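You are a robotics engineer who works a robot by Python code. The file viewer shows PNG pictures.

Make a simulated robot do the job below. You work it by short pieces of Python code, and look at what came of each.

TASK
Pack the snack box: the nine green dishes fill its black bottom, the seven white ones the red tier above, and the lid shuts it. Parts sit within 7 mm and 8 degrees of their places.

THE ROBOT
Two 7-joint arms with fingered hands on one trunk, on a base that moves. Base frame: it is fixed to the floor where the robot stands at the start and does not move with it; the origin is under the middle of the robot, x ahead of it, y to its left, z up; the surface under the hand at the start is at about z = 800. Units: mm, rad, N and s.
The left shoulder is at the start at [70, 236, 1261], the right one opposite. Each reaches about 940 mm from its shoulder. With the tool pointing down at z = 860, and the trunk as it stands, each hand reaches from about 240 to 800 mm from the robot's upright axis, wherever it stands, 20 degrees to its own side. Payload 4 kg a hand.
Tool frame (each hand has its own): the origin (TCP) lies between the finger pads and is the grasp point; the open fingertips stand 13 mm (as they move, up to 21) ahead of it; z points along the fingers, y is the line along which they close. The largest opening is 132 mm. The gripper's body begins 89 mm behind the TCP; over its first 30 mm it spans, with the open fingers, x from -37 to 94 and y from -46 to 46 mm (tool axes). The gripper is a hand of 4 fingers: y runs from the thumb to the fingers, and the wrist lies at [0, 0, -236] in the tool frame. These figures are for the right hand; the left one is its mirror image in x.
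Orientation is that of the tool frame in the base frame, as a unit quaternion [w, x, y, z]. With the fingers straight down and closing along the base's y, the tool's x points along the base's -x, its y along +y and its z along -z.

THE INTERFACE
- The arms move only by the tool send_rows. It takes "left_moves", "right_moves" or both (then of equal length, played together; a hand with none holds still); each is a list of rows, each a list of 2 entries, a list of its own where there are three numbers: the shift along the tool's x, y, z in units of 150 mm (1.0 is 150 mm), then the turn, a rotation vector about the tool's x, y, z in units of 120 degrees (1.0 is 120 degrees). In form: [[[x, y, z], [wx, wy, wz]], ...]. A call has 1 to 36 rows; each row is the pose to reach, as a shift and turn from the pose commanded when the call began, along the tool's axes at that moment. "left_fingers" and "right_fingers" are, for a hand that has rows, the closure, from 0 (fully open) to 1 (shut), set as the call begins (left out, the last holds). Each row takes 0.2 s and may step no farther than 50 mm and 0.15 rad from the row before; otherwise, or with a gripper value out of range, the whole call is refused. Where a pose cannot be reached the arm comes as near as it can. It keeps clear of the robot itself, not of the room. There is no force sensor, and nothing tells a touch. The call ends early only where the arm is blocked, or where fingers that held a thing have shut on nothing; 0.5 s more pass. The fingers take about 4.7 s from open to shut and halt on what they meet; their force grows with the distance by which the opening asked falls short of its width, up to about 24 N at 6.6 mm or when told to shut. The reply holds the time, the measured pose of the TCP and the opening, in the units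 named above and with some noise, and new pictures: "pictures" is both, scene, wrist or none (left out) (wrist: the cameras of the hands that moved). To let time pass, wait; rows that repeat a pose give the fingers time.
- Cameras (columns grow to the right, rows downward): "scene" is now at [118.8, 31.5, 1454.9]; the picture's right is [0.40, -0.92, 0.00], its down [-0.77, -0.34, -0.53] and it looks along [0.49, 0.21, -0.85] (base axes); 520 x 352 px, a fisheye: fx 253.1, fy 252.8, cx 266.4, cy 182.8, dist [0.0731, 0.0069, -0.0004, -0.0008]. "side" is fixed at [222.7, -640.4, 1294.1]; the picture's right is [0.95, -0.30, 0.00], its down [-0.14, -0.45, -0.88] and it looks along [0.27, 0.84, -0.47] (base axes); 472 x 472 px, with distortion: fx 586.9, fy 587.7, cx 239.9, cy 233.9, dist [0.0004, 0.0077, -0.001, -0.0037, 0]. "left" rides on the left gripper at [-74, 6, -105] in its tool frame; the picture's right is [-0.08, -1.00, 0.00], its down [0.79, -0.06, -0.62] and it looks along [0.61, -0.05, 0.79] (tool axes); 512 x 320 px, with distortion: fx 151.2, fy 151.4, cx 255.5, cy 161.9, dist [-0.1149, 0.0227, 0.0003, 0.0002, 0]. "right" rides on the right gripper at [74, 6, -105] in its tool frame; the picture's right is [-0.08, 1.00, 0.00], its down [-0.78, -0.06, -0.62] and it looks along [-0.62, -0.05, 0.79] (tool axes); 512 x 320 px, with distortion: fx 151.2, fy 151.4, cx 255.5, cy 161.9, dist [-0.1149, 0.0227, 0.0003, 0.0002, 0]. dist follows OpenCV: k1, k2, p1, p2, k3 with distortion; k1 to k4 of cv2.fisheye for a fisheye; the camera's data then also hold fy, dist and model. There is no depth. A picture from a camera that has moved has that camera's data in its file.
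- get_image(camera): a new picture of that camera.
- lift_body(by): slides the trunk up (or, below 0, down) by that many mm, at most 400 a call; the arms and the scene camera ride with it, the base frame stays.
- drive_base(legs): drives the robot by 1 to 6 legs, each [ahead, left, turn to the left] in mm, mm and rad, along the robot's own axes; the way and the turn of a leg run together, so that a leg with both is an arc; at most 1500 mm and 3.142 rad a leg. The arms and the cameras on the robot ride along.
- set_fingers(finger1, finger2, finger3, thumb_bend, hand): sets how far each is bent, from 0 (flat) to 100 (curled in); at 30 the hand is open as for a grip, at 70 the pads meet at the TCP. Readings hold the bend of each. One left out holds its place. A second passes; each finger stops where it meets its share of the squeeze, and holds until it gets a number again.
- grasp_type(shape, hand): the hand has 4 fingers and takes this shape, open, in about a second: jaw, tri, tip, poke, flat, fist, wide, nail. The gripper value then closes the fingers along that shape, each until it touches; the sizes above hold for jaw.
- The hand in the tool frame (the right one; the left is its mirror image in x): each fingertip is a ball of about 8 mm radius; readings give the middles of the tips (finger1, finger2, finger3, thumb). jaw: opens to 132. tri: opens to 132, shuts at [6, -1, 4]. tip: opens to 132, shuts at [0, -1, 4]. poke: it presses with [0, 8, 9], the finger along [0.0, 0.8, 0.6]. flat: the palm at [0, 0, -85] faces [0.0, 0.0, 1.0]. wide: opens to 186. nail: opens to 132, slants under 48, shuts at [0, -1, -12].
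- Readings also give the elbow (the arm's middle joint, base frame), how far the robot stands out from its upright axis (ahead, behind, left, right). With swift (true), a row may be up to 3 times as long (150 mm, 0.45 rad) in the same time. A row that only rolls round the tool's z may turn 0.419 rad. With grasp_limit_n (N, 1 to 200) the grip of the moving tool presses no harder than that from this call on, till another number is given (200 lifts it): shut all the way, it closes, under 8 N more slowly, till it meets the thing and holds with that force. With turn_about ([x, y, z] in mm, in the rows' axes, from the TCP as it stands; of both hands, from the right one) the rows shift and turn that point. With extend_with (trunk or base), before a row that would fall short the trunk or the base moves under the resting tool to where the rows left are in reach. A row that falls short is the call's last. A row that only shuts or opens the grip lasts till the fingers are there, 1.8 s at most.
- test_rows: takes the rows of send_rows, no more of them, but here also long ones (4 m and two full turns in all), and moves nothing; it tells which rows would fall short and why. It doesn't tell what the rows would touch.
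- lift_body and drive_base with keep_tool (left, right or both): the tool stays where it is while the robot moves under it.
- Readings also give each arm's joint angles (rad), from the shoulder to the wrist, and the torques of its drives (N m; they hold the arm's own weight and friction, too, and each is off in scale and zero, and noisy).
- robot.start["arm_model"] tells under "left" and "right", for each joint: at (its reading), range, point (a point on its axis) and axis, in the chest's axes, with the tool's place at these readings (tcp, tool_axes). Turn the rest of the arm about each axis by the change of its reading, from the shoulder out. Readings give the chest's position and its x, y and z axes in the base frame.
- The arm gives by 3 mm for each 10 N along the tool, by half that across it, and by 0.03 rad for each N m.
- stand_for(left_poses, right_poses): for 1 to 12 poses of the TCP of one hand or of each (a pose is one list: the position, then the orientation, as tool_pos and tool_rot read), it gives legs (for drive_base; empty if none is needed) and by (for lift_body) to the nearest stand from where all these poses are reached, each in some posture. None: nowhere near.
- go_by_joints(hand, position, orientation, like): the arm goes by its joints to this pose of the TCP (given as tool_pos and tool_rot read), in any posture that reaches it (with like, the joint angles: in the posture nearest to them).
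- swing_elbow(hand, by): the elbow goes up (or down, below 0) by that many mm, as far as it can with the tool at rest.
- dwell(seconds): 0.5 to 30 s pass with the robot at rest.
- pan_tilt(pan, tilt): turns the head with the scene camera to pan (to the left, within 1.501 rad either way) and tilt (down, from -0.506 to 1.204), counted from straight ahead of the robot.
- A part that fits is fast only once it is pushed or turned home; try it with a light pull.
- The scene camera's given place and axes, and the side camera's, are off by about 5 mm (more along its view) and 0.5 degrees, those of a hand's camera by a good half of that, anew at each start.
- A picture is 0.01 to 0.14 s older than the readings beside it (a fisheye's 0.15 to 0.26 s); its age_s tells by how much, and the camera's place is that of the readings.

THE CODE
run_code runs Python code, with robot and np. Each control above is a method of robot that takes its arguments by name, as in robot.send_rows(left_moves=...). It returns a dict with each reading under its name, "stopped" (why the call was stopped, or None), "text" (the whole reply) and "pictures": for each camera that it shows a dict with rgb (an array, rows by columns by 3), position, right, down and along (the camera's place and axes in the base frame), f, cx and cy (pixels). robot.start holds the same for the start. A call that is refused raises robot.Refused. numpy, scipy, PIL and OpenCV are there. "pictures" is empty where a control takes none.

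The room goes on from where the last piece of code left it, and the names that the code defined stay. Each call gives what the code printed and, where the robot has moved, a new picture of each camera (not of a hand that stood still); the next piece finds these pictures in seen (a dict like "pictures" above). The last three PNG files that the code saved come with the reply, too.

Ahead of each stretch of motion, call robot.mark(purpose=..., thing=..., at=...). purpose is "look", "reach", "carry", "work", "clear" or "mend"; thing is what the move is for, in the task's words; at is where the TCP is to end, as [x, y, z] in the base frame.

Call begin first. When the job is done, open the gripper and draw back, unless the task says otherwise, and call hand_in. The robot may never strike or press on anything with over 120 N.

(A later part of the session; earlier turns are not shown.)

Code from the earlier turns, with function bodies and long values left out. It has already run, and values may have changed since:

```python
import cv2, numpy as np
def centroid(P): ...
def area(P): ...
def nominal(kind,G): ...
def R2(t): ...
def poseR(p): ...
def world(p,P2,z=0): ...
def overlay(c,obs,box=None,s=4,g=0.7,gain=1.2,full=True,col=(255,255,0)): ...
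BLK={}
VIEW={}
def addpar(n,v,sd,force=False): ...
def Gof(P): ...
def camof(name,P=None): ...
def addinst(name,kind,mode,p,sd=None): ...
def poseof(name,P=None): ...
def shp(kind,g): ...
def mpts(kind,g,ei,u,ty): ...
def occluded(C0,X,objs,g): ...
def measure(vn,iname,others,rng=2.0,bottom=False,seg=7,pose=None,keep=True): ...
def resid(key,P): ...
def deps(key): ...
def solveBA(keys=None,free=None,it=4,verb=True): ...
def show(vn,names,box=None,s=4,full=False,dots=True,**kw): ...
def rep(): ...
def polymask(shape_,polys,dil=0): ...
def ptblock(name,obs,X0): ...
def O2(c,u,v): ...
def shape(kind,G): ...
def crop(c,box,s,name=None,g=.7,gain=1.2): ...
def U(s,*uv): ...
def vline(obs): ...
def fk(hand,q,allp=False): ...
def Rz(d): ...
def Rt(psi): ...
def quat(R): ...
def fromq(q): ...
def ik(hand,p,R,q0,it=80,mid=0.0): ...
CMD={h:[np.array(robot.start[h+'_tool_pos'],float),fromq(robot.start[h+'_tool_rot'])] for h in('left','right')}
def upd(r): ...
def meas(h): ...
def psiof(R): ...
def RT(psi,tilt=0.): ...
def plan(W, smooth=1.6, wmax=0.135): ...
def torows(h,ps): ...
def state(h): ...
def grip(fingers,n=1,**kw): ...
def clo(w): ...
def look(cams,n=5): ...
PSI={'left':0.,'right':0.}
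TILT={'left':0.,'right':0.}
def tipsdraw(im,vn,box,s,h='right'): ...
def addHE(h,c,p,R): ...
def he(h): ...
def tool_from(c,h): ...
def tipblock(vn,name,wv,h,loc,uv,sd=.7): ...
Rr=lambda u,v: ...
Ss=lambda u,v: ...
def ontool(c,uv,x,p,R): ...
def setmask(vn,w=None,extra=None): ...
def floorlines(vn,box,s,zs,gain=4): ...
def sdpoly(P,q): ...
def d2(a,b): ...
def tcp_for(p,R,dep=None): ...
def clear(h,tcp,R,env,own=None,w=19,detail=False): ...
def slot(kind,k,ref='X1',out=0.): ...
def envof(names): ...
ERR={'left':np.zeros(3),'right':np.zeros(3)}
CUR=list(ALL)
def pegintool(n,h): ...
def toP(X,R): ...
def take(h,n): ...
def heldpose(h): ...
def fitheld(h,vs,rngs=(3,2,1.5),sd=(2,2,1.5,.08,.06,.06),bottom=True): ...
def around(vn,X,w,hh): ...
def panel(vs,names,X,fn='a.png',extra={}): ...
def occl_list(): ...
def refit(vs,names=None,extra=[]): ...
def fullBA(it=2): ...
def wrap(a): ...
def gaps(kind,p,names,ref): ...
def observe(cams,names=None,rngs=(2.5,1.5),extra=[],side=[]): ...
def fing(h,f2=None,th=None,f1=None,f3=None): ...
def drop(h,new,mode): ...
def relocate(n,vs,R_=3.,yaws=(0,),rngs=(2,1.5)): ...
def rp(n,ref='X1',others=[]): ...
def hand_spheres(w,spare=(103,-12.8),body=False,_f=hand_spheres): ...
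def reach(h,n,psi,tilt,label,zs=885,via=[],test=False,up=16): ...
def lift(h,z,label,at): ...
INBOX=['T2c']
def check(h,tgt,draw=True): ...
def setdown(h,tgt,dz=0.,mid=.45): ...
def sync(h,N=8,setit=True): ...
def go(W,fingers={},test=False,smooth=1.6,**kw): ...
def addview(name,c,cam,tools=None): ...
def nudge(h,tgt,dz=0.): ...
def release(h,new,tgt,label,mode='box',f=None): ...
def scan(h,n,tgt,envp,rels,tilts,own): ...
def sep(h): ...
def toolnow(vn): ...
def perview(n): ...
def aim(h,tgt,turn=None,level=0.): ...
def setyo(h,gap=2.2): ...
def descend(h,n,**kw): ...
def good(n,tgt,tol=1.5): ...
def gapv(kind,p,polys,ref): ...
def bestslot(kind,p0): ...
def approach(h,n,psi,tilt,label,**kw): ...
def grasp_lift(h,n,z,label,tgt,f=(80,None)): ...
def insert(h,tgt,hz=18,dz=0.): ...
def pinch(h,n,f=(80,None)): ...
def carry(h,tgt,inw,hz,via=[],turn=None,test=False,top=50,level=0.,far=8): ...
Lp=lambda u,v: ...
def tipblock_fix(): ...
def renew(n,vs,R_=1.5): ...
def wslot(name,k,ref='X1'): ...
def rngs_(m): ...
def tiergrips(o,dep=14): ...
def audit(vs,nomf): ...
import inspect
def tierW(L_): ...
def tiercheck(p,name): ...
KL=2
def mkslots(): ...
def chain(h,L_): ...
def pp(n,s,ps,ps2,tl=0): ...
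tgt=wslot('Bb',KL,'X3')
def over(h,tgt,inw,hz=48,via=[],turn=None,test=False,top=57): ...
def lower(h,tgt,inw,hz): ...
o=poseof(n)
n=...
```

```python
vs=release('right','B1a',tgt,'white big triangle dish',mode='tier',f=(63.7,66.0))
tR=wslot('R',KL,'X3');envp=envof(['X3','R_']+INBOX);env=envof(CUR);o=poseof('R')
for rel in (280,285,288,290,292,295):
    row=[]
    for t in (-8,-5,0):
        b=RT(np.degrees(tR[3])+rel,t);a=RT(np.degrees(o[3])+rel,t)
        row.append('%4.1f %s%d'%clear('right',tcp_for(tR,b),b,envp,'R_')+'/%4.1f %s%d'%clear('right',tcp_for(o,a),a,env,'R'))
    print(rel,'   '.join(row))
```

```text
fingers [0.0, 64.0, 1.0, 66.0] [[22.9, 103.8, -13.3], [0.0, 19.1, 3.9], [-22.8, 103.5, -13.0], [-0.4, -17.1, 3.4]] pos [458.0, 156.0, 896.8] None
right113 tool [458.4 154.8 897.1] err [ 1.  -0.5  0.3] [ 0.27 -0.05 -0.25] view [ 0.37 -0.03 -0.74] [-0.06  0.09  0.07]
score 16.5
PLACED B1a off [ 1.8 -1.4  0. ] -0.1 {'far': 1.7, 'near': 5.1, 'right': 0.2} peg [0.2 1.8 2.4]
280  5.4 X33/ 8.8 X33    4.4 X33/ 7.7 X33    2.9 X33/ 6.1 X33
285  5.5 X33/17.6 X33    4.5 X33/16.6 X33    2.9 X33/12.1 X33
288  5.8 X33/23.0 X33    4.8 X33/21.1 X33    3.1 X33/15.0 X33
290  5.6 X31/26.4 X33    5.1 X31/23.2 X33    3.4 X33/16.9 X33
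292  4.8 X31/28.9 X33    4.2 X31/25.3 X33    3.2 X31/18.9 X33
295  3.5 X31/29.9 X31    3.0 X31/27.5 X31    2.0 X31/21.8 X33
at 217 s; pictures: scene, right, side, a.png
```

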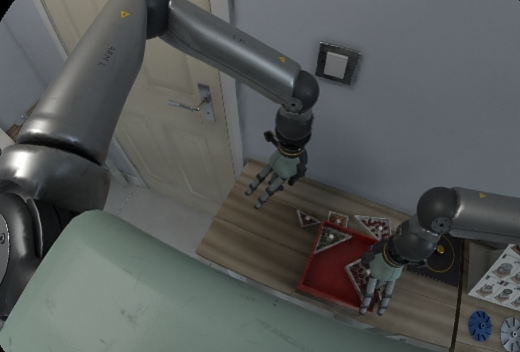

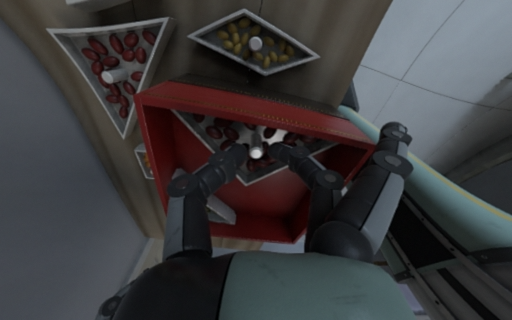

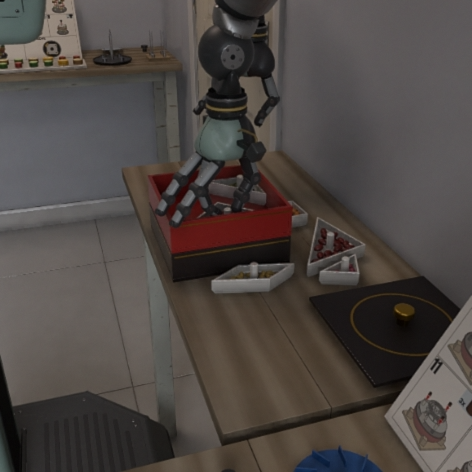

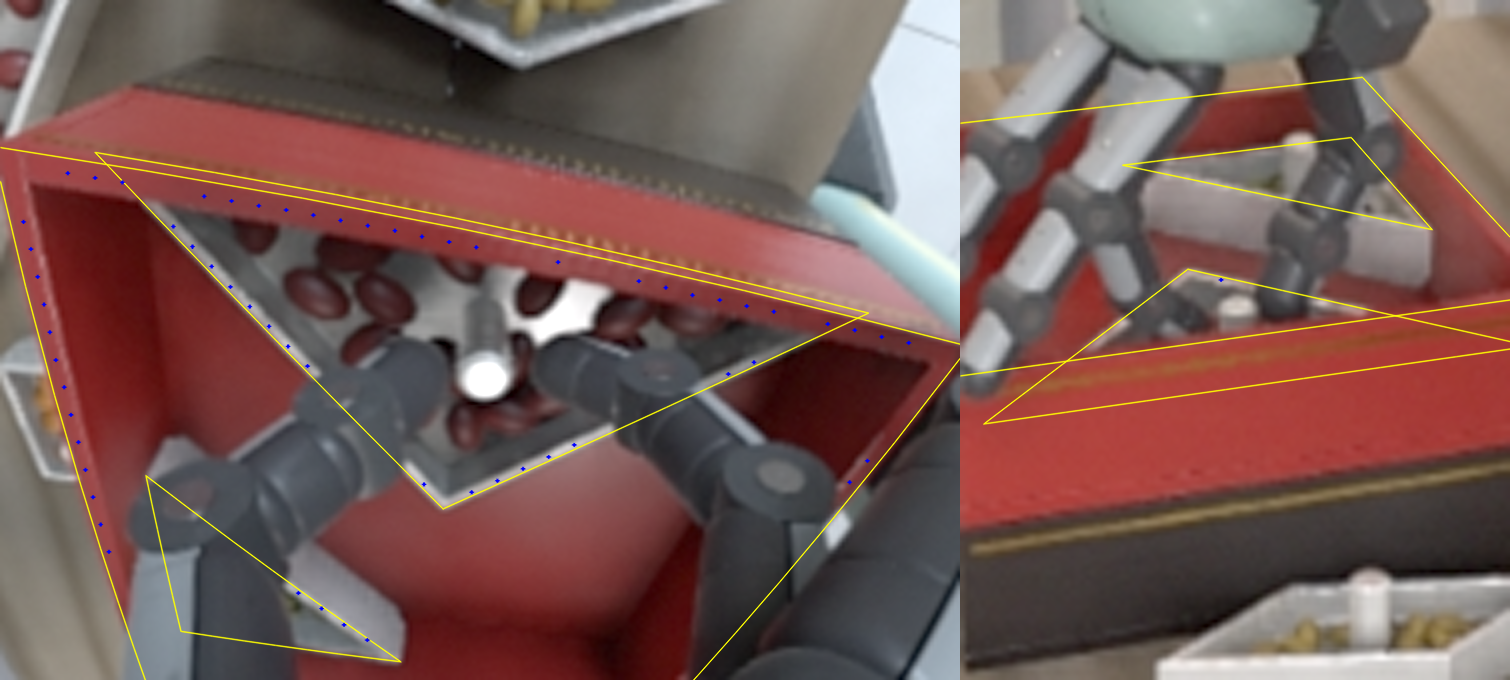

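```python
ok=approach('right','R',95,-6,'white parallelogram dish',zs=930);print(ok)
```

```text
right t 220.0 pos [474.5  75.4 858.4] err [0.1 0.5 1.3] rot err [0.01 0.05 0.2 ] grip 108.7 q [ 1.5   1.   -2.1   2.15 -0.99 -0.28 -0.62] stopped None
right114 tool [474.8  73.9 858.6] err [ 0.4 -1.1  1.5] [-0.04 -0.02  0.04] view [-0.04  0.71 -1.1 ] [0.09 0.05 0.12]
[474.15  75.41 822.66   2.9 ] [ 0.8  0.5 22.3]
right t 221.1 pos [475.8  74.1 836.1] err [ 1.8 -1.9  0.4] rot err [0.01 0.05 0.2 ] grip 108.7 q [ 1.48  0.97 -2.14  2.1  -0.93 -0.3  -0.65] stopped None
right115 tool [474.7  73.7 836.9] err [ 0.7 -2.3  1.2] [-0.05 -0.07 -0.02] view [ 1.29 -0.13 -0.93] [ 0.08  0.1  -0.03]
 peg [-1.7  0.4  0.7] [[0.5, 19.2, 4.7], [0.0, -17.5, 2.7]]
False
at 221 s; pictures: scene, right, side, b.png
```

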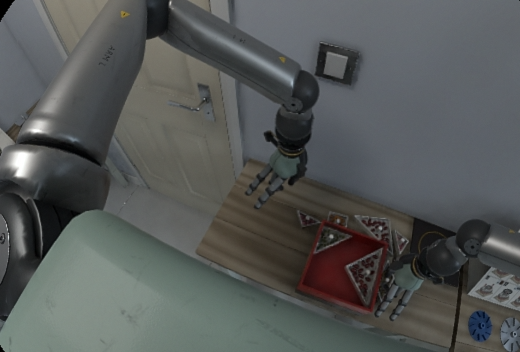

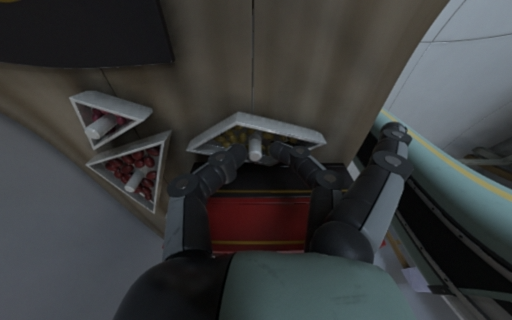

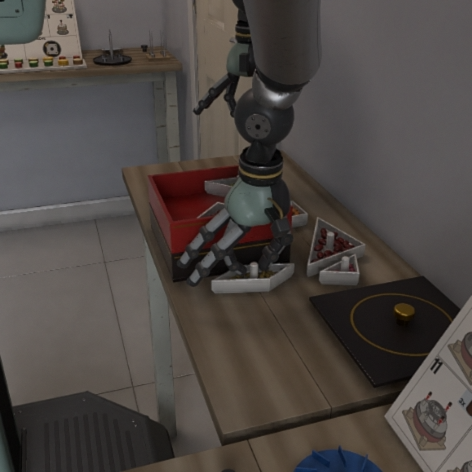

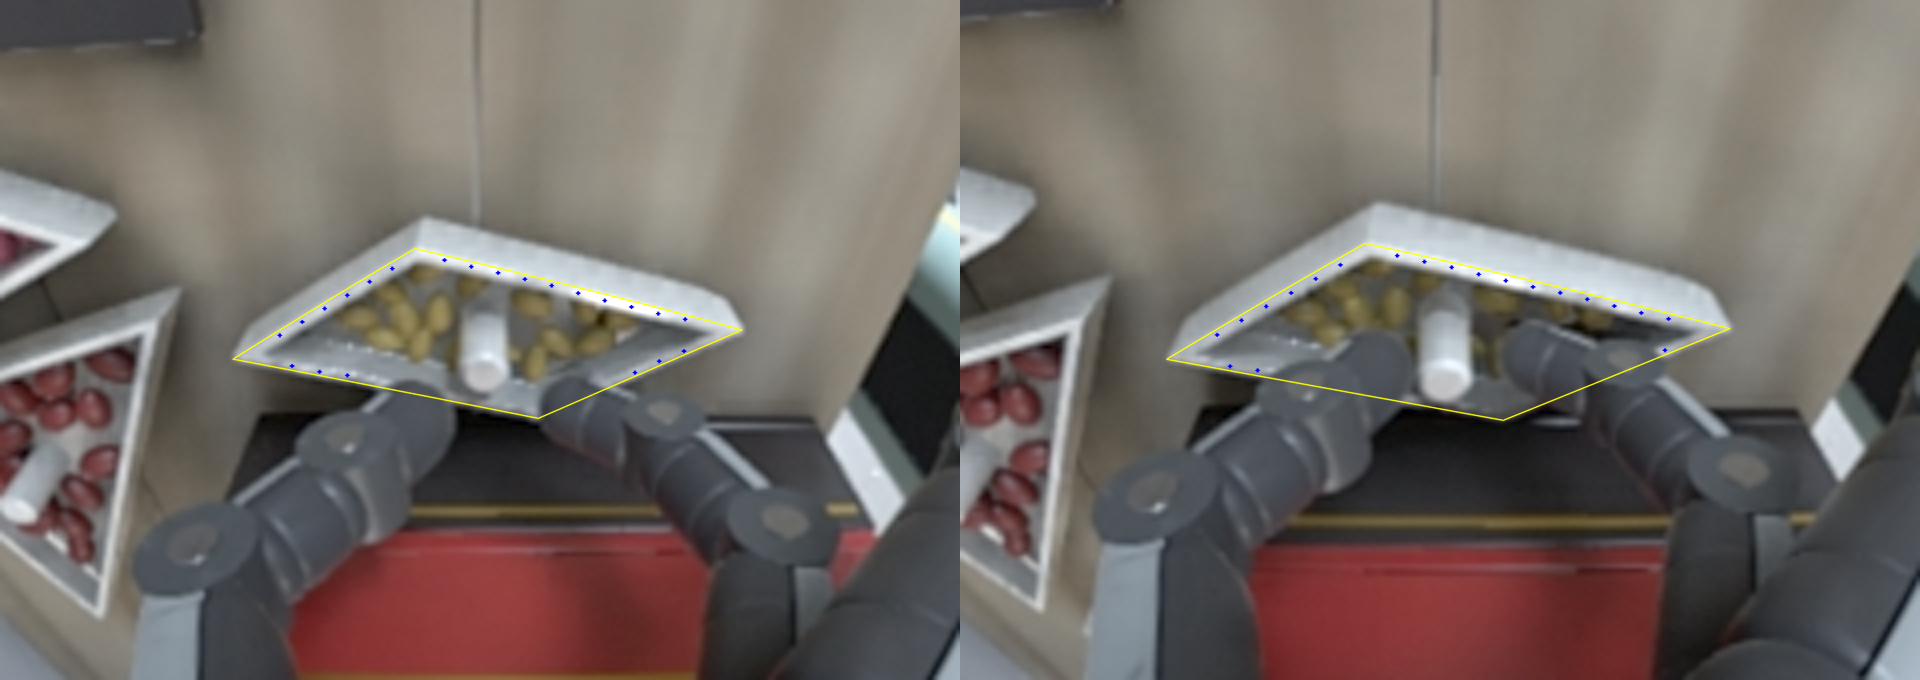

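```python
tgt=wslot('R',KL,'X3')
print(grasp_lift('right','R',948,'white parallelogram dish',tgt,f=(80,68.0)))
vs=observe(['scene','side']);vs=[v for v in VIEW if v.startswith('right')][-1:]+vs
for n in list(INBOX): rp(n,'X3',INBOX)
```

```text
fingers [0.0, 69.0, 1.0, 68.0] [[22.9, 103.8, -13.3], [-0.3, 12.2, 2.3], [-22.8, 103.5, -13.0], [0.3, -13.1, 3.5]] pos [475.9, 73.9, 836.0] None
right116 tool [474.7  73.5 836.7] err [ 0.7 -2.5  1. ] [-0.09 -0.16 -0.03] view [ 1.4  -0.14 -0.73] [ 0.1   0.05 -0.05]
 sep 25.3
held R@116 [473.1  75.3 822.4] [166.3   0.2  -0.1] change [ 0.4  0.  -0.3] [ 0.2  0.2 -0.1] sd [0.16 0.14 0.17] [0.3 0.4 0.3] peg [-1.8  1.5  0.8] [21, 22]
right t 224.4 pos [473.7  75.4 948.9] err [-0.3 -0.6  0.9] rot err [0.01 0.05 0.2 ] grip 105.0 q [ 1.74  1.06 -2.04  2.31 -1.18 -0.11 -0.47] stopped None
right117 tool [475.3  74.3 949.2] err [ 1.3 -1.7  1.2] [ 0.05 -0.06 -0.02] view [-0.89  0.05 -0.72] [0.   0.05 0.02]
[[-0.1, 11.6, 2.9], [0.2, -13.3, 2.6]]
held R@117 [473.8  76.3 935. ] [167.1   0.2   0.6] change [0.2 0.1 0.1] [ 0.7 -0.2  0.6] sd [0.16 0.13 0.14] [0.2 0.4 0.3] peg [-1.9  1.2  0.7] [20, 24]
 sep 24.9
True
Mb [515.6 275.6 881. ] [-134.9    0.     0. ] {'far': 1.0, 'left': 1.5}
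B1a [456.6 154.1 881. ] [-90.1   0.    0. ] {'far': 1.8, 'near': 5.1, 'right': 0.2}
at 224 s; pictures: scene, right, side, a.png
```

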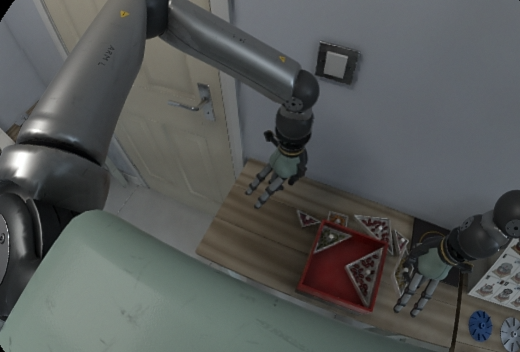

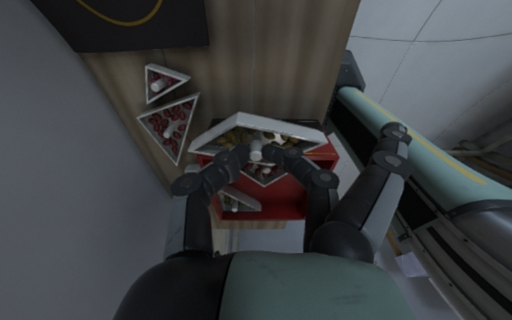

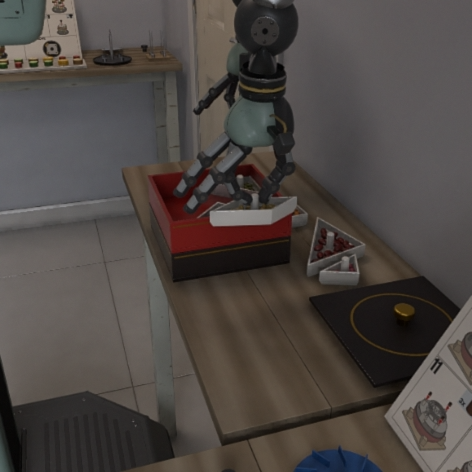

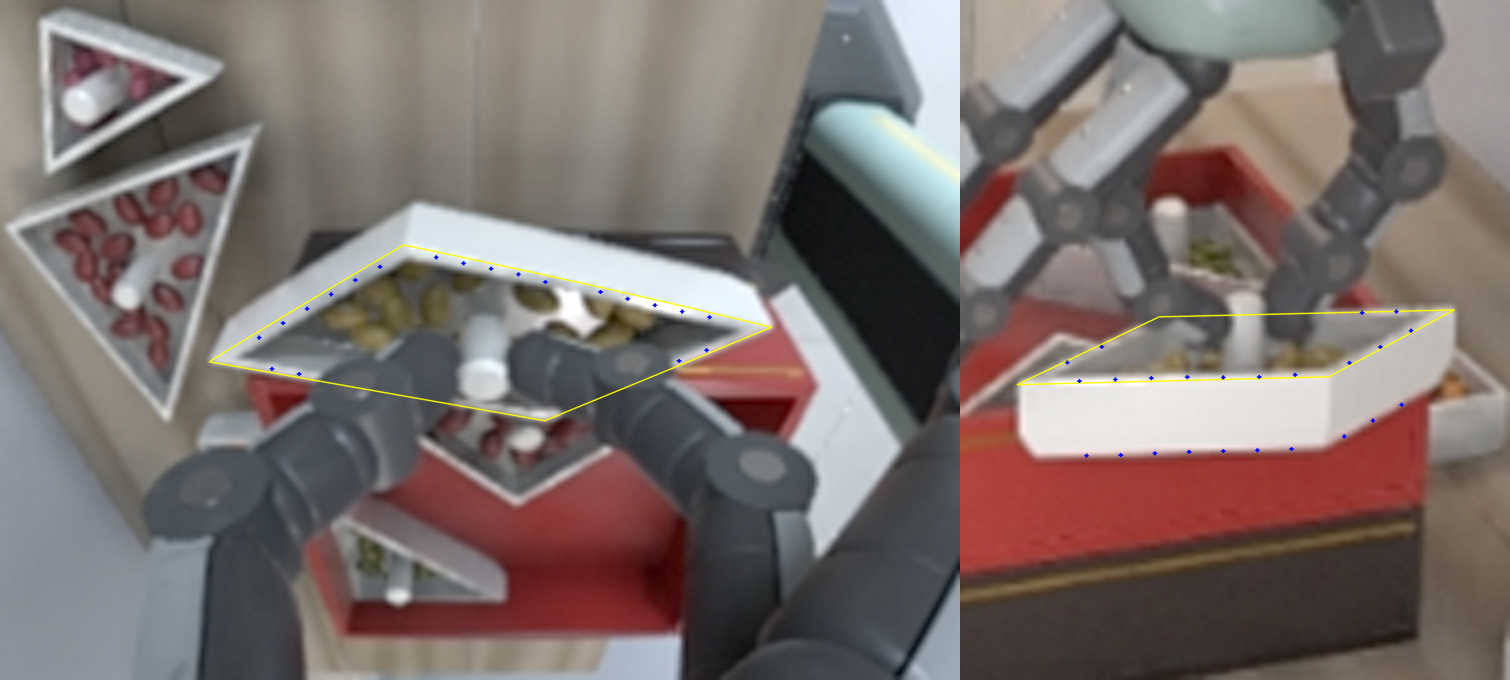

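```python
vs,n=carry('right',tgt,(-2.2,2.2),28,via=[((487,120,952),0.35,24)],top=51,far=8)
for m in list(INBOX): renew(m,[v for v in VIEW if v.startswith('right')][-2:]+vs[1:])
print(gaps('R',tgt,INBOX,'X3'));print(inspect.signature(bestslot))
```

```text
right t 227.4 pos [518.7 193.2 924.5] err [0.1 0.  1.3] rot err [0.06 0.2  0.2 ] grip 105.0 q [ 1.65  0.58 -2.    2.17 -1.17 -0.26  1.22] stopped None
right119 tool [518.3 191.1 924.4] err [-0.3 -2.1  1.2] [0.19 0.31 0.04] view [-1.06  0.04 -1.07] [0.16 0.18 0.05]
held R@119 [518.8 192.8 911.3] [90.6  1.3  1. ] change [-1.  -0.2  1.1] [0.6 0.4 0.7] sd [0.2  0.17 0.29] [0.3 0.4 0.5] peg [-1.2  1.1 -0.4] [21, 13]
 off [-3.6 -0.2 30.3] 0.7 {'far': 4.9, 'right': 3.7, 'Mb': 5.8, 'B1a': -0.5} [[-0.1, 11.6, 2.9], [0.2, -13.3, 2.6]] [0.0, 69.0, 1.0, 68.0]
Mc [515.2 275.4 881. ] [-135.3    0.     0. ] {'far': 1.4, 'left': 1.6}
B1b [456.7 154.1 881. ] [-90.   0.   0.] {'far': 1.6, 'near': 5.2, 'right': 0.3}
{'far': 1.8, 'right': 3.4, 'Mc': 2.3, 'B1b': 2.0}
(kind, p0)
at 227 s; pictures: scene, right, side, a.png
```

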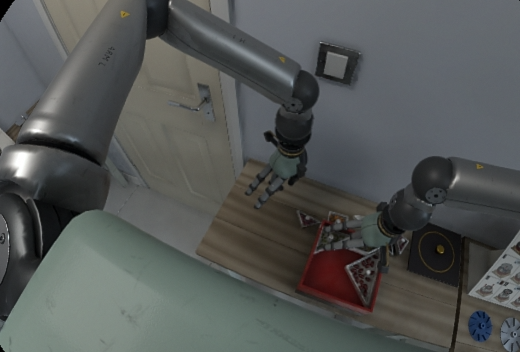

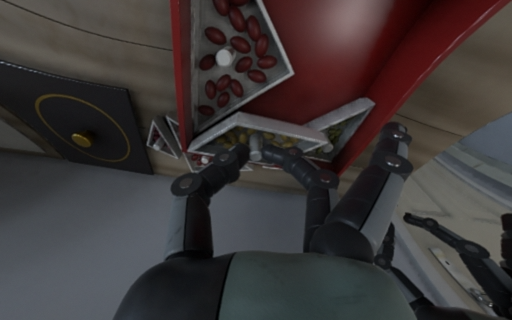

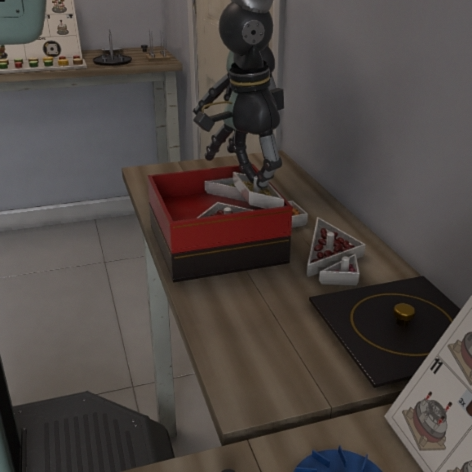

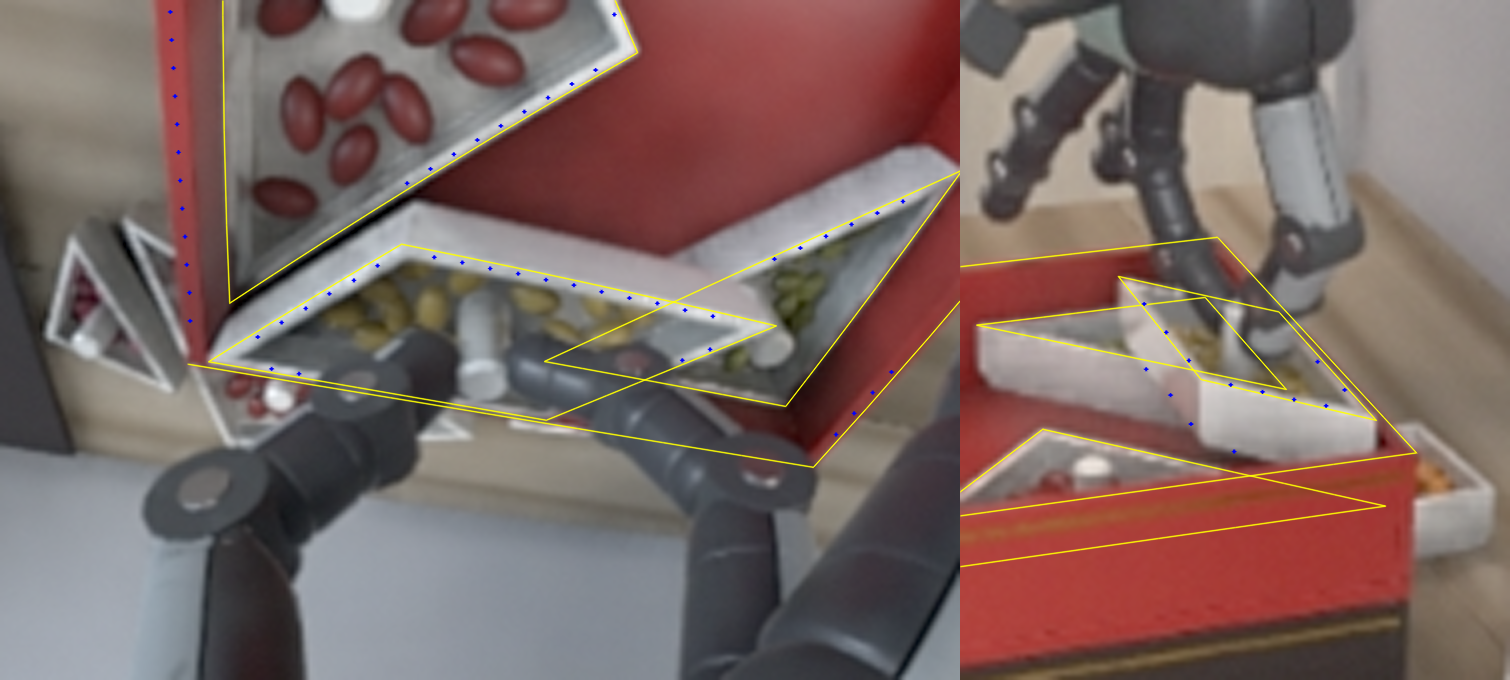

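```python
t2=tgt.copy();t2[:2]+=[-0.2,0.5]
vs,n,ok=insert('right',t2,dz=0.4);print(ok)
```

```text
right t 229.0 pos [522.6 193.9 910.7] err [ 0.4  0.2 -0.3] rot err [0.09 0.21 0.27] grip 105.0 q [ 1.62  0.57 -2.01  2.13 -1.15 -0.28  1.2 ] stopped None
right120 tool [521.9 191.9 911.4] err [-0.3 -1.8  0.4] [0.15 0.34 0.29] view [-0.21 -0.84 -0.57] [ 0.16  0.19 -0.03]
held R@120 [522.3 193.7 898.4] [90.3  1.3  1.2] change [-0.1  0.1  0.1] [0.1 0.1 0.2] sd [0.23 0.22 0.3 ] [0.3 0.4 0.9] peg [-1.1  1.2 -0.6] [19, 8]
 off [ 0.1  0.2 17.4] 0.3 {'far': 1.8, 'right': 4.5, 'Mc': 2.0, 'B1b': 2.5} [[-0.1, 11.6, 2.9], [0.2, -13.3, 2.6]] [0.0, 69.0, 1.0, 68.0]
right t 230.3 pos [522.  194.2 892.6] err [-0.3  0.9 -1.4] rot err [0.1  0.22 0.16] grip 105.0 q [ 1.58  0.56 -2.03  2.1  -1.13 -0.31  1.18] stopped None
right121 tool [521.6 191.8 894. ] err [-0.7 -1.5  0.1] [0.1  0.45 0.01] view [-1.09  0.67  0.15] [0.25 0.27 0.06]
held R@121 [522.3 193.8 880.7] [89.3 -0.1  0.8] change [ 0.4  0.1 -0.3] [-0.4 -1.4 -0.5] sd [0.6  0.32 1.24] [0.8 1.3 1.8] peg [-1.5  1.6 -0.2] [17, 3]
 off [ 0.2  0.3 -0.3] -0.6 {'far': 1.8, 'right': 3.9, 'Mc': 1.7, 'B1b': 1.8} [[-0.1, 11.6, 2.9], [0.2, -13.3, 2.6]] [0.0, 69.0, 1.0, 68.0]
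True
at 230 s; pictures: scene, right, side, a.png
```

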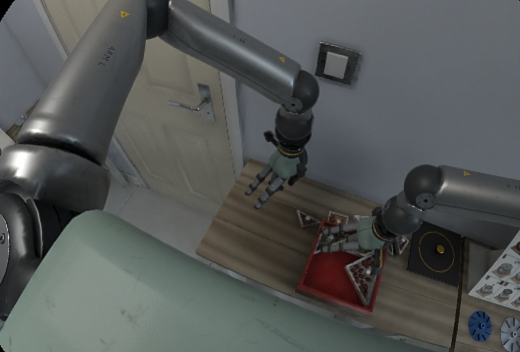

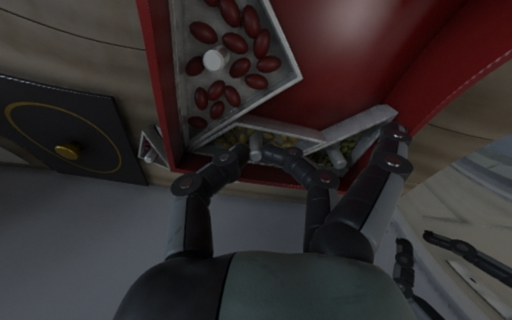

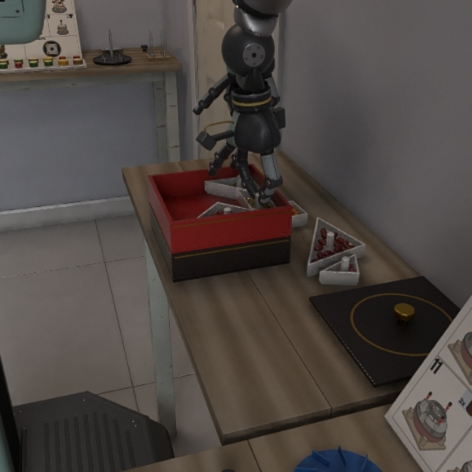

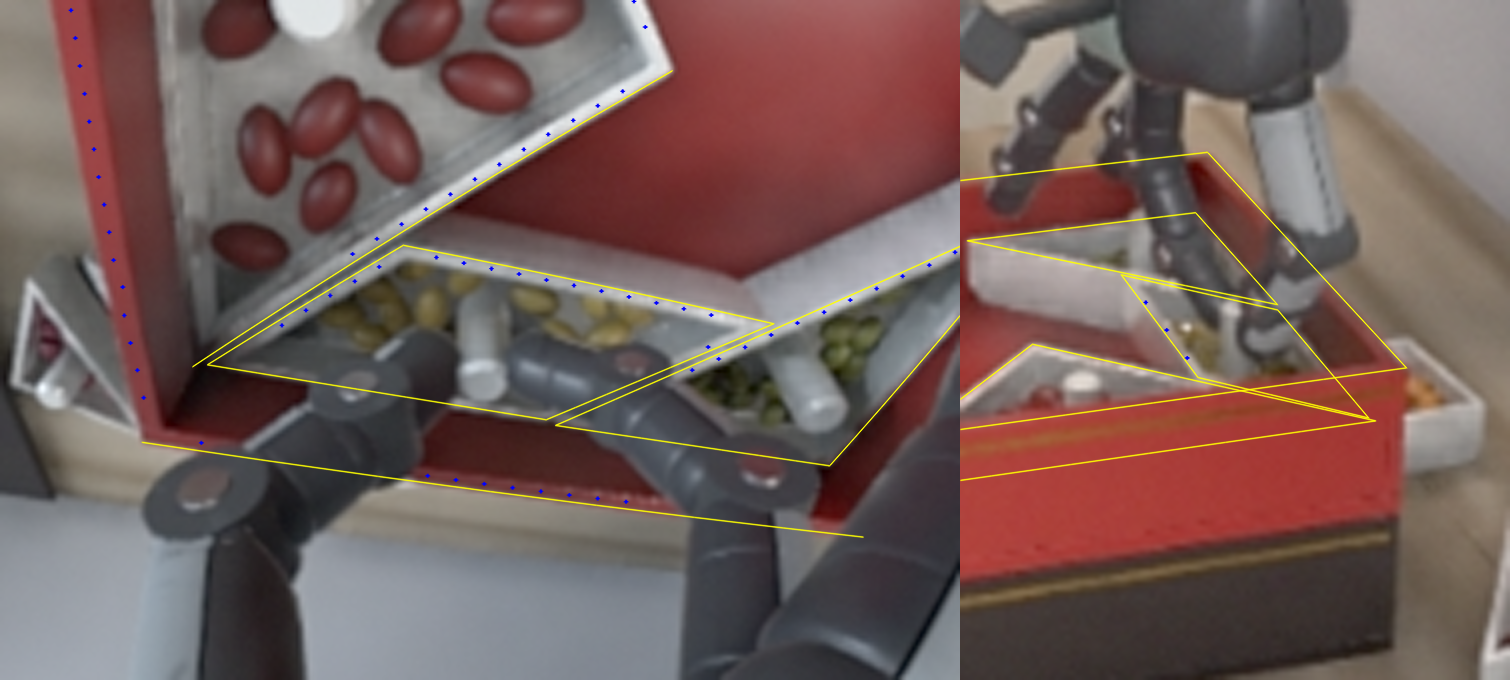

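```python
vs=release('right','Ra',tgt,'white parallelogram dish',mode='tier',f=(64,66.4))
up_={h:[(CMD[h][0]+[0,0,40],PSI[h],TILT[h])] for h in CMD}
chain('right',up_['right']+pp('B2','Ba',136,165)+pp('S1','Sw',113,90))
tB=wslot('Ba',KL,'X3');envp=envof(['X3','Ba_']+INBOX);env=envof(CUR);o=poseof('B2')
for rel in (340,343,345,347,349):
    row=[]
    for t in (-4,0,4):
        b=RT(np.degrees(tB[3])+rel,t);a=RT(np.degrees(o[3])+rel,t)
        row.append('%4.1f %s%d'%clear('right',tcp_for(tB,b),b,envp,'Ba_')+'/%4.1f %s%d'%clear('right',tcp_for(o,a),a,env,'B2'))
    print(rel,'   '.join(row))
```

```text
fingers [0.0, 65.0, 1.0, 66.0] [[22.9, 103.8, -13.3], [-0.1, 17.3, 3.6], [-22.8, 103.5, -13.0], [-0.2, -16.3, 4.1]] pos [521.9, 194.4, 893.0] None
right122 tool [521.6 192.  894.5] err [-0.7 -1.3  0.5] [ 0.16  0.46 -0.02] view [-1.11  0.66  0.12] [0.26 0.28 0.08]
score 18.7
PLACED Ra off [0.  0.5 0. ] -0.5 {'far': 1.6, 'right': 3.7, 'Mc': 1.9, 'B1b': 1.8} peg [-1.2  1.2 -0.1]
right 14 OK
340  2.3 X32/12.8 X33    3.1 X32/ 8.5 X33    3.9 X32/ 4.2 X33
343  2.6 X32/13.9 wall5    3.5 X32/11.6 X33    4.3 X32/ 7.1 X33
345  2.7 X32/13.1 wall5    3.7 X32/13.7 X33    4.5 X32/ 9.2 X33
347  2.8 X32/12.4 wall5    3.8 X32/14.3 wall5    3.9 X33/10.9 X33
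349  2.1 X33/11.7 wall5    1.4 X33/13.7 wall5    1.1 X33/12.8 X33
at 232 s; pictures: scene, right, side, a.png
```

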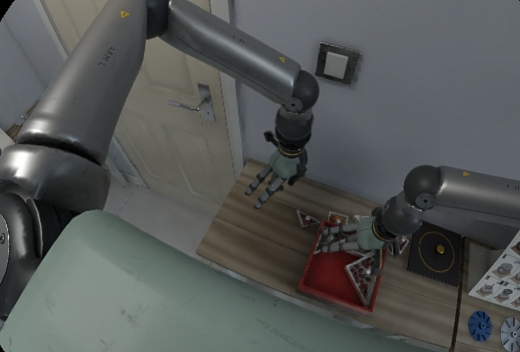

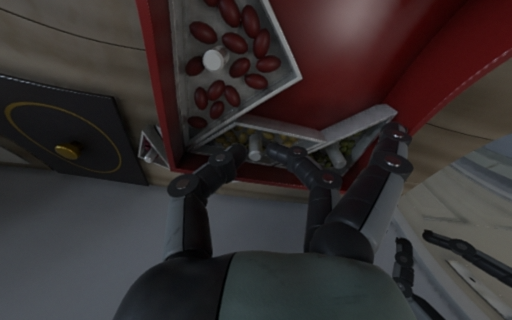

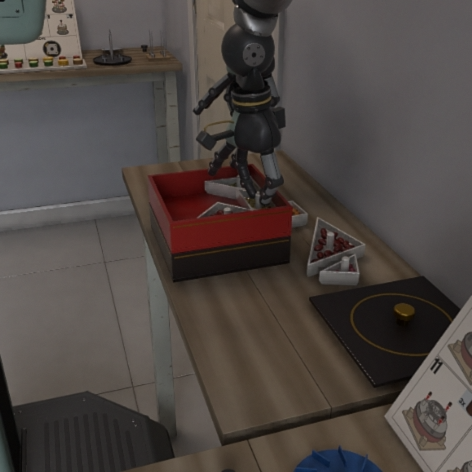

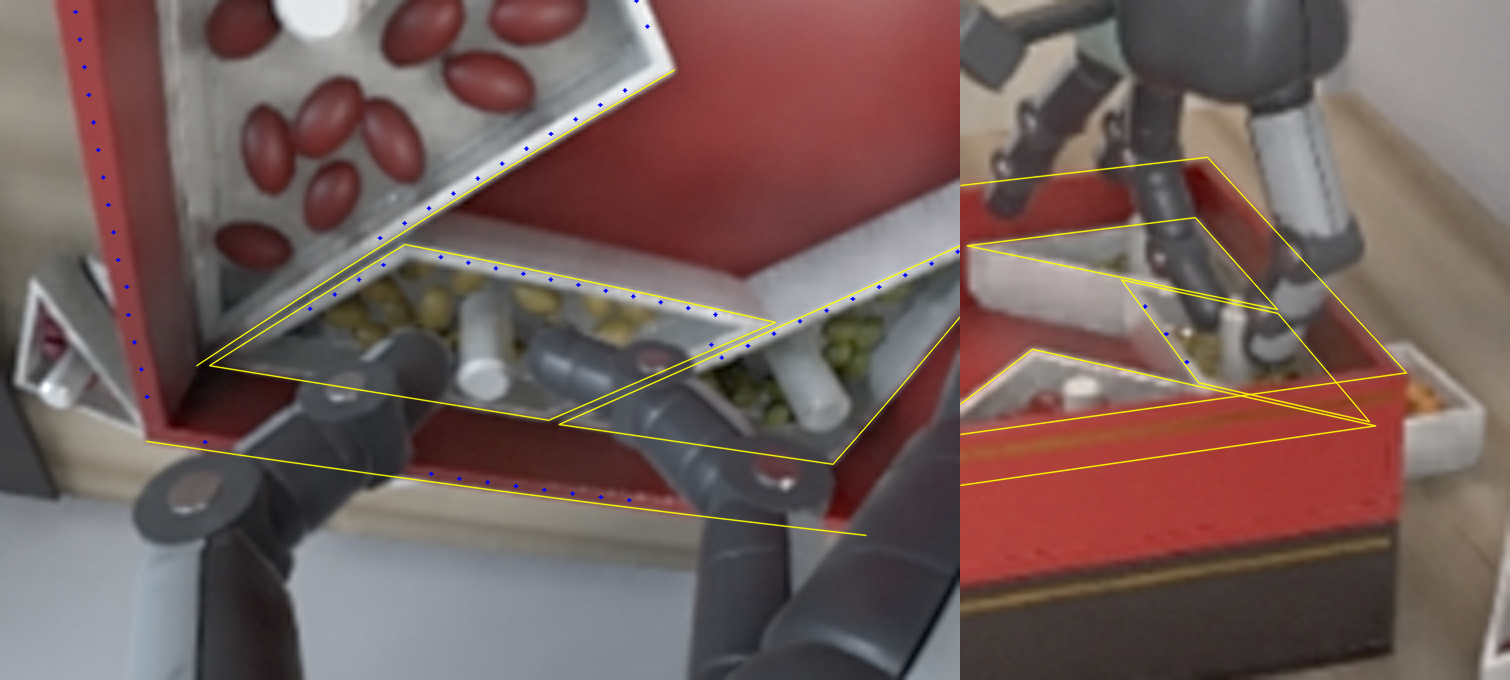

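```python
def pathclear(h,W,own):
    env=envof(CUR);P_=plan({h:W})[h];c=[clear(h,p,R,env,own if i>5 else (INBOX[-1] if INBOX else own)) for i,(p,R) in enumerate(P_)]
    print(' '.join('%.0f%s%d'%x for x in c));return min(x[0] for x in c[3:])
def reachW(*a,**k):
    global go
    g0=go;box=[]
    def fake(W,*aa,**kk): box.append(W);return g0(W,test=True)
    go=fake
    try: reach(*a,test=True,**k)
    finally: go=g0
    return box[0]
W_=reachW('right','B2',135.7,0,'x',zs=932);print([(w[0].round(),w[1:]) for w in W_['right']])
m=pathclear('right',W_['right'],'B2')
if m>6:
    ok=approach('right','B2',135.7,0,'white big triangle dish',zs=932);print(ok)
```

```text
27 rows every row is in reach
[(array([522., 193., 910.]), (np.float64(17.005001050732822), np.float64(-6.0), 9)), (array([522., 193., 926.]), (np.float64(17.005001050732822), np.float64(-6.0), 20)), (array([621., 133., 932.]), (135.7, 0, 38)), (array([626., 130., 857.]), (135.7, 0, 16)), (array([626., 130., 837.]), (135.7, 0, 8))]
5X33 7X31 11X31 14X31 12X31 12X31 13X31 14X30 14X30 15X30 15X30 17X30 20X30 24X30 29X30 28wall1 26wall5 21wall5 17wall5 16wall5 16wall5 16wall5 15wall5 15wall5 14X33 14X33 14X33
right t 236.7 pos [628.4 129.2 857.4] err [ 1.5 -0.9  0.2] rot err [-0.13  0.3   0.1 ] grip 108.4 q [ 1.65  0.5  -2.23  1.64 -0.95  0.02 -1.25] stopped None
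right123 tool [628.9 129.9 856.4] err [ 2.  -0.3 -0.8] [-0.05  0.37 -0.08] view [-0.99 -0.44  0.05] [-0.11  0.13  0.  ]
[626.23 129.42 822.66   2.63] [-1.5  2.1 20. ]
right t 237.8 pos [626.2 130.9 837.8] err [ 1.2  0.5 -0.1] rot err [-0.02  0.26 -0.01] grip 108.4 q [ 1.57  0.51 -2.18  1.61 -0.96 -0.02 -1.28] stopped None
right124 tool [626.1 130.8 837.9] err [ 1.1  0.4 -0.1] [ 0.06  0.44 -0.07] view [-0.44  0.27 -0.18] [-0.12  0.06  0.15]
 peg [1.1 0.9 1.5] [[0.5, 18.5, 4.9], [-0.2, -16.3, 4.1]]
True
at 238 s; pictures: scene, right, side, b.png
```

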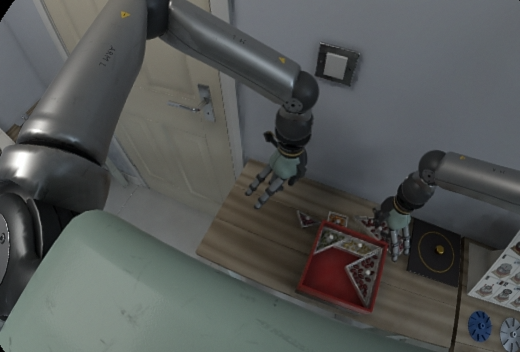

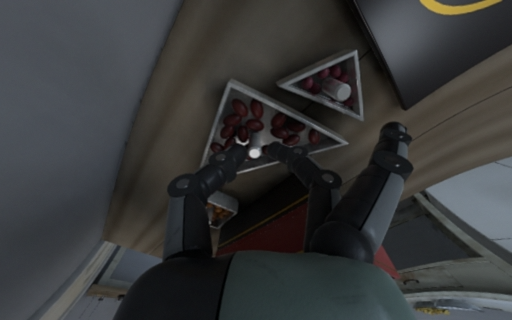

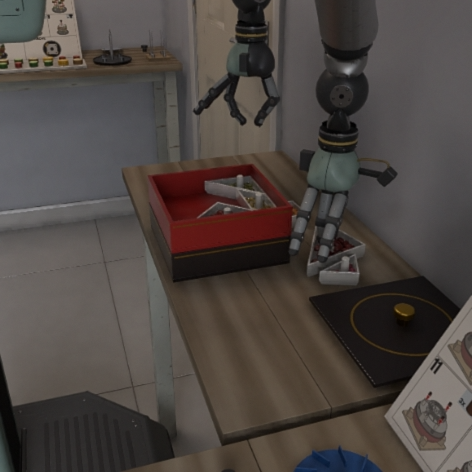

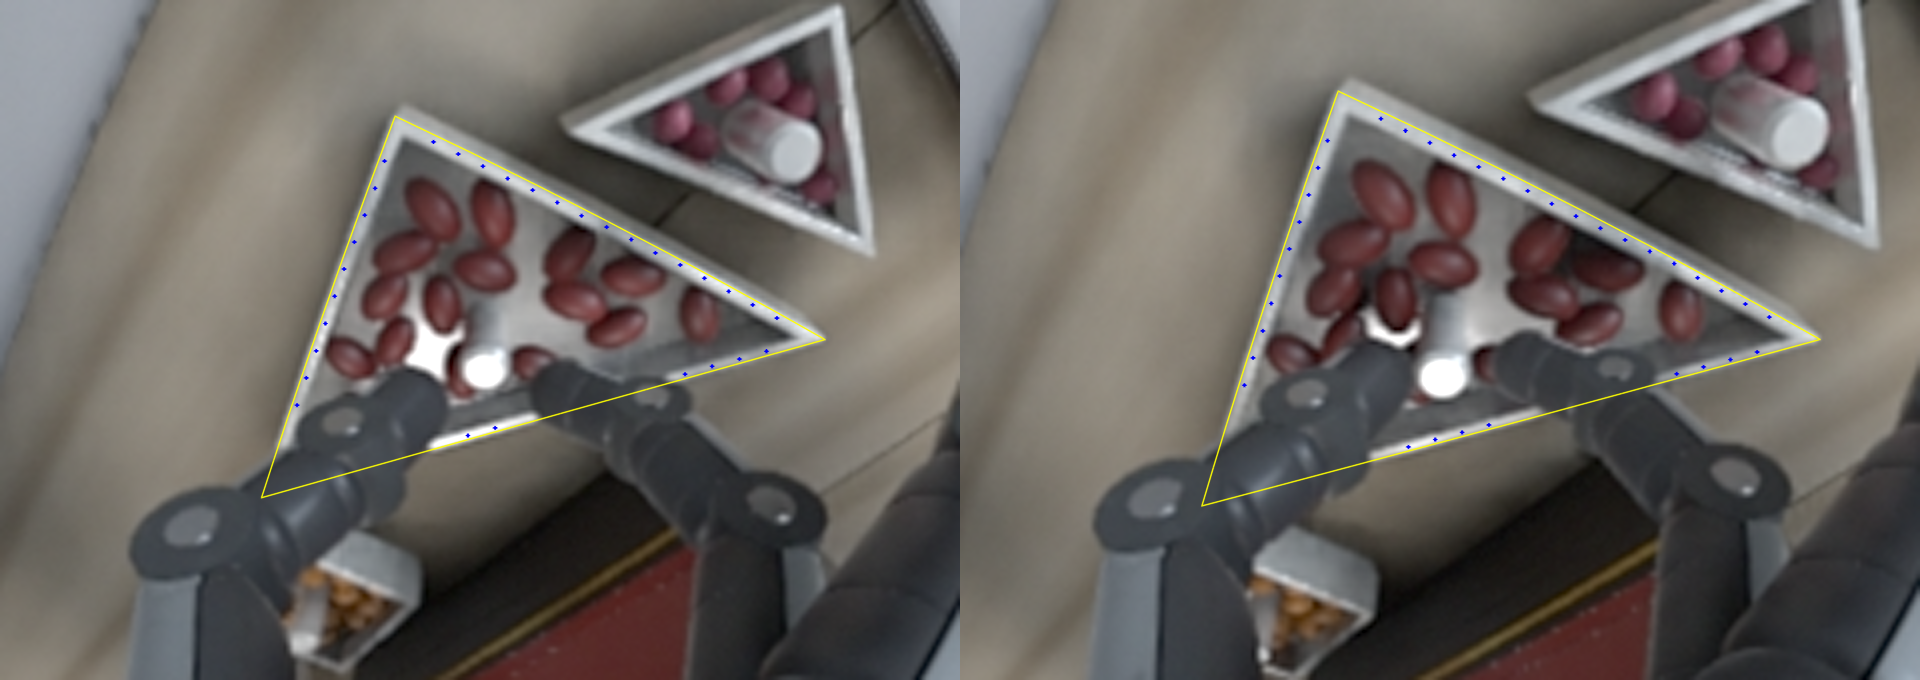

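```python
vs=observe(['scene','side'])
for m in list(INBOX): rp(m,'X3',INBOX)
tgt=wslot('Ba',KL,'X3')
print(grasp_lift('right','B2',951,'white big triangle dish',tgt,f=(80,68.2)))
print(gaps('B',tgt,INBOX,'X3'))
over('right',tgt,(4,0.5),test=True)
```

```text
Mc [515.4 275.6 881. ] [-134.6    0.     0. ] {'far': 0.9, 'left': 1.4, 'Ra': 1.7}
B1b [456.7 154.1 881. ] [-90.   0.   0.] {'far': 1.6, 'near': 5.2, 'right': 0.3, 'Ra': 1.8}
Ra [522.4 193.6 881. ] [89.3  0.   0. ] {'far': 1.6, 'right': 3.8, 'Mc': 1.7, 'B1b': 1.8}
fingers [0.0, 68.0, 1.0, 68.0] [[22.9, 103.8, -13.3], [0.3, 13.6, 2.6], [-22.8, 103.5, -13.0], [-0.2, -11.8, 3.9]] pos [626.0, 131.0, 837.6] None
right126 tool [626.1 131.1 837.9] err [ 1.1  0.6 -0.1] [-0.02  0.3  -0.04] view [-0.53  0.69 -0.37] [0.02 0.03 0.12]
 sep 25.4
held B2@126 [625.6 128.2 822.7] [150.7   0.    0.2] change [0.9 0.4 0. ] [0.1 0.  0.2] sd [0.06 0.07 0.14] [0.1 0.2 0.2] peg [1.7 2.3 1.5] [36, 11]
right t 241.2 pos [625.7 131.2 951.3] err [0.7 0.8 0.3] rot err [0.04 0.11 0.14] grip 104.4 q [ 1.78  0.59 -2.09  1.78 -1.14  0.09 -1.21] stopped None
right127 tool [625.7 131.2 951.5] err [0.7 0.7 0.5] [0.07 0.05 0.09] view [-0.19  0.75 -0.9 ] [ 0.05  0.07 -0.18]
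[[0.3, 13.6, 2.6], [-0.2, -11.8, 3.9]]
held B2@127 [625.3 128.8 935.7] [150.5   2.7  -1.3] change [ 0.   0.4 -0.6] [-0.3  2.6 -1.2] sd [0.06 0.07 0.13] [0.1 0.2 0.2] peg [1.6 2.7 2.1] [35, 21]
 sep 25.4
True
{'left': 3.4, 'near': 1.8, 'right': 3.4, 'B1b': 4.6}
15 rows every row is in reach
at 241 s; pictures: scene, right, side, a.png
```

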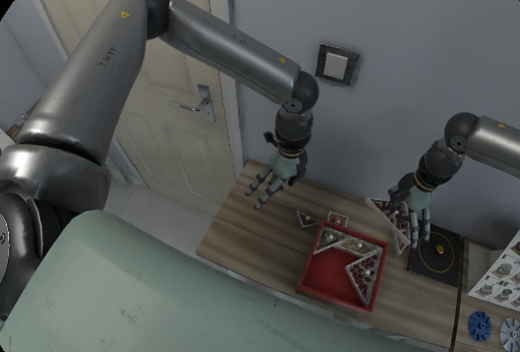

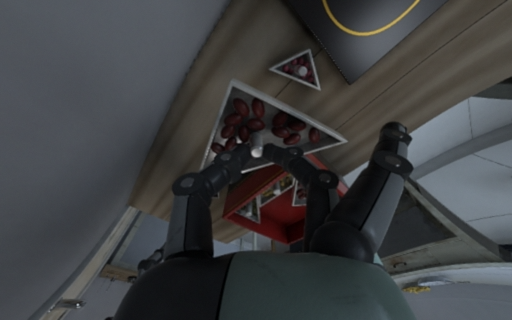

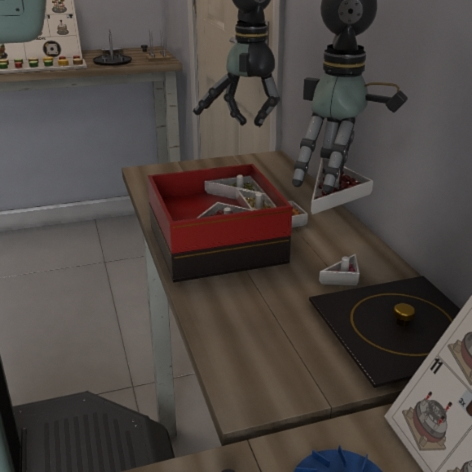

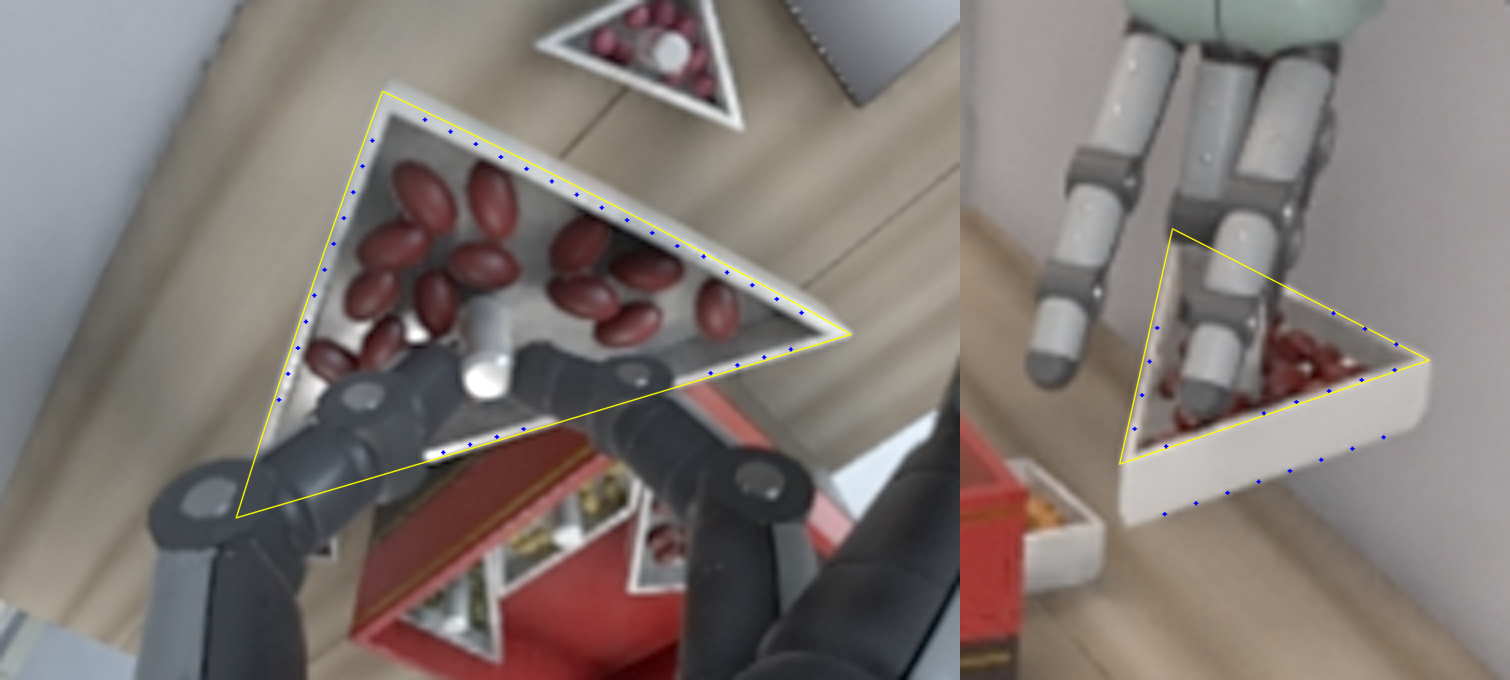

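```python
vs,n=over('right',tgt,(2.5,0),hz=51,top=59,via=[((590,142,955),0.15,18)])
```

```text
right t 243.9 pos [395.9 218.3 948.1] err [-0.8  1.1  0.3] rot err [-0.07  0.36 -0.06] grip 104.4 q [ 1.75  0.37 -2.06  2.45 -1.17 -0.2  -0.88] stopped None
right128 tool [396.3 218.6 948.4] err [-0.5  1.3  0.5] [-0.08  0.14 -0.14] view [-0.08  0.15 -0.18] [0.11 0.17 0.1 ]
held B2@128 [397.4 215.9 933.3] [179.6   2.9   0.7] change [ 0.3 -0.3  0.7] [-0.1  0.   0.5] sd [0.07 0.08 0.18] [0.1 0.3 0.3] peg [2.2 2.9 1.4] [35, 12]
 off [ 2.4  0.4 52.2] -0.3 {'left': 2.4, 'near': 3.5, 'right': 4.7, 'B1b': 3.4} [[0.3, 13.6, 2.6], [-0.2, -11.8, 3.9]] [0.0, 68.0, 1.0, 68.0]
at 244 s; pictures: scene, right, side, a.png
```

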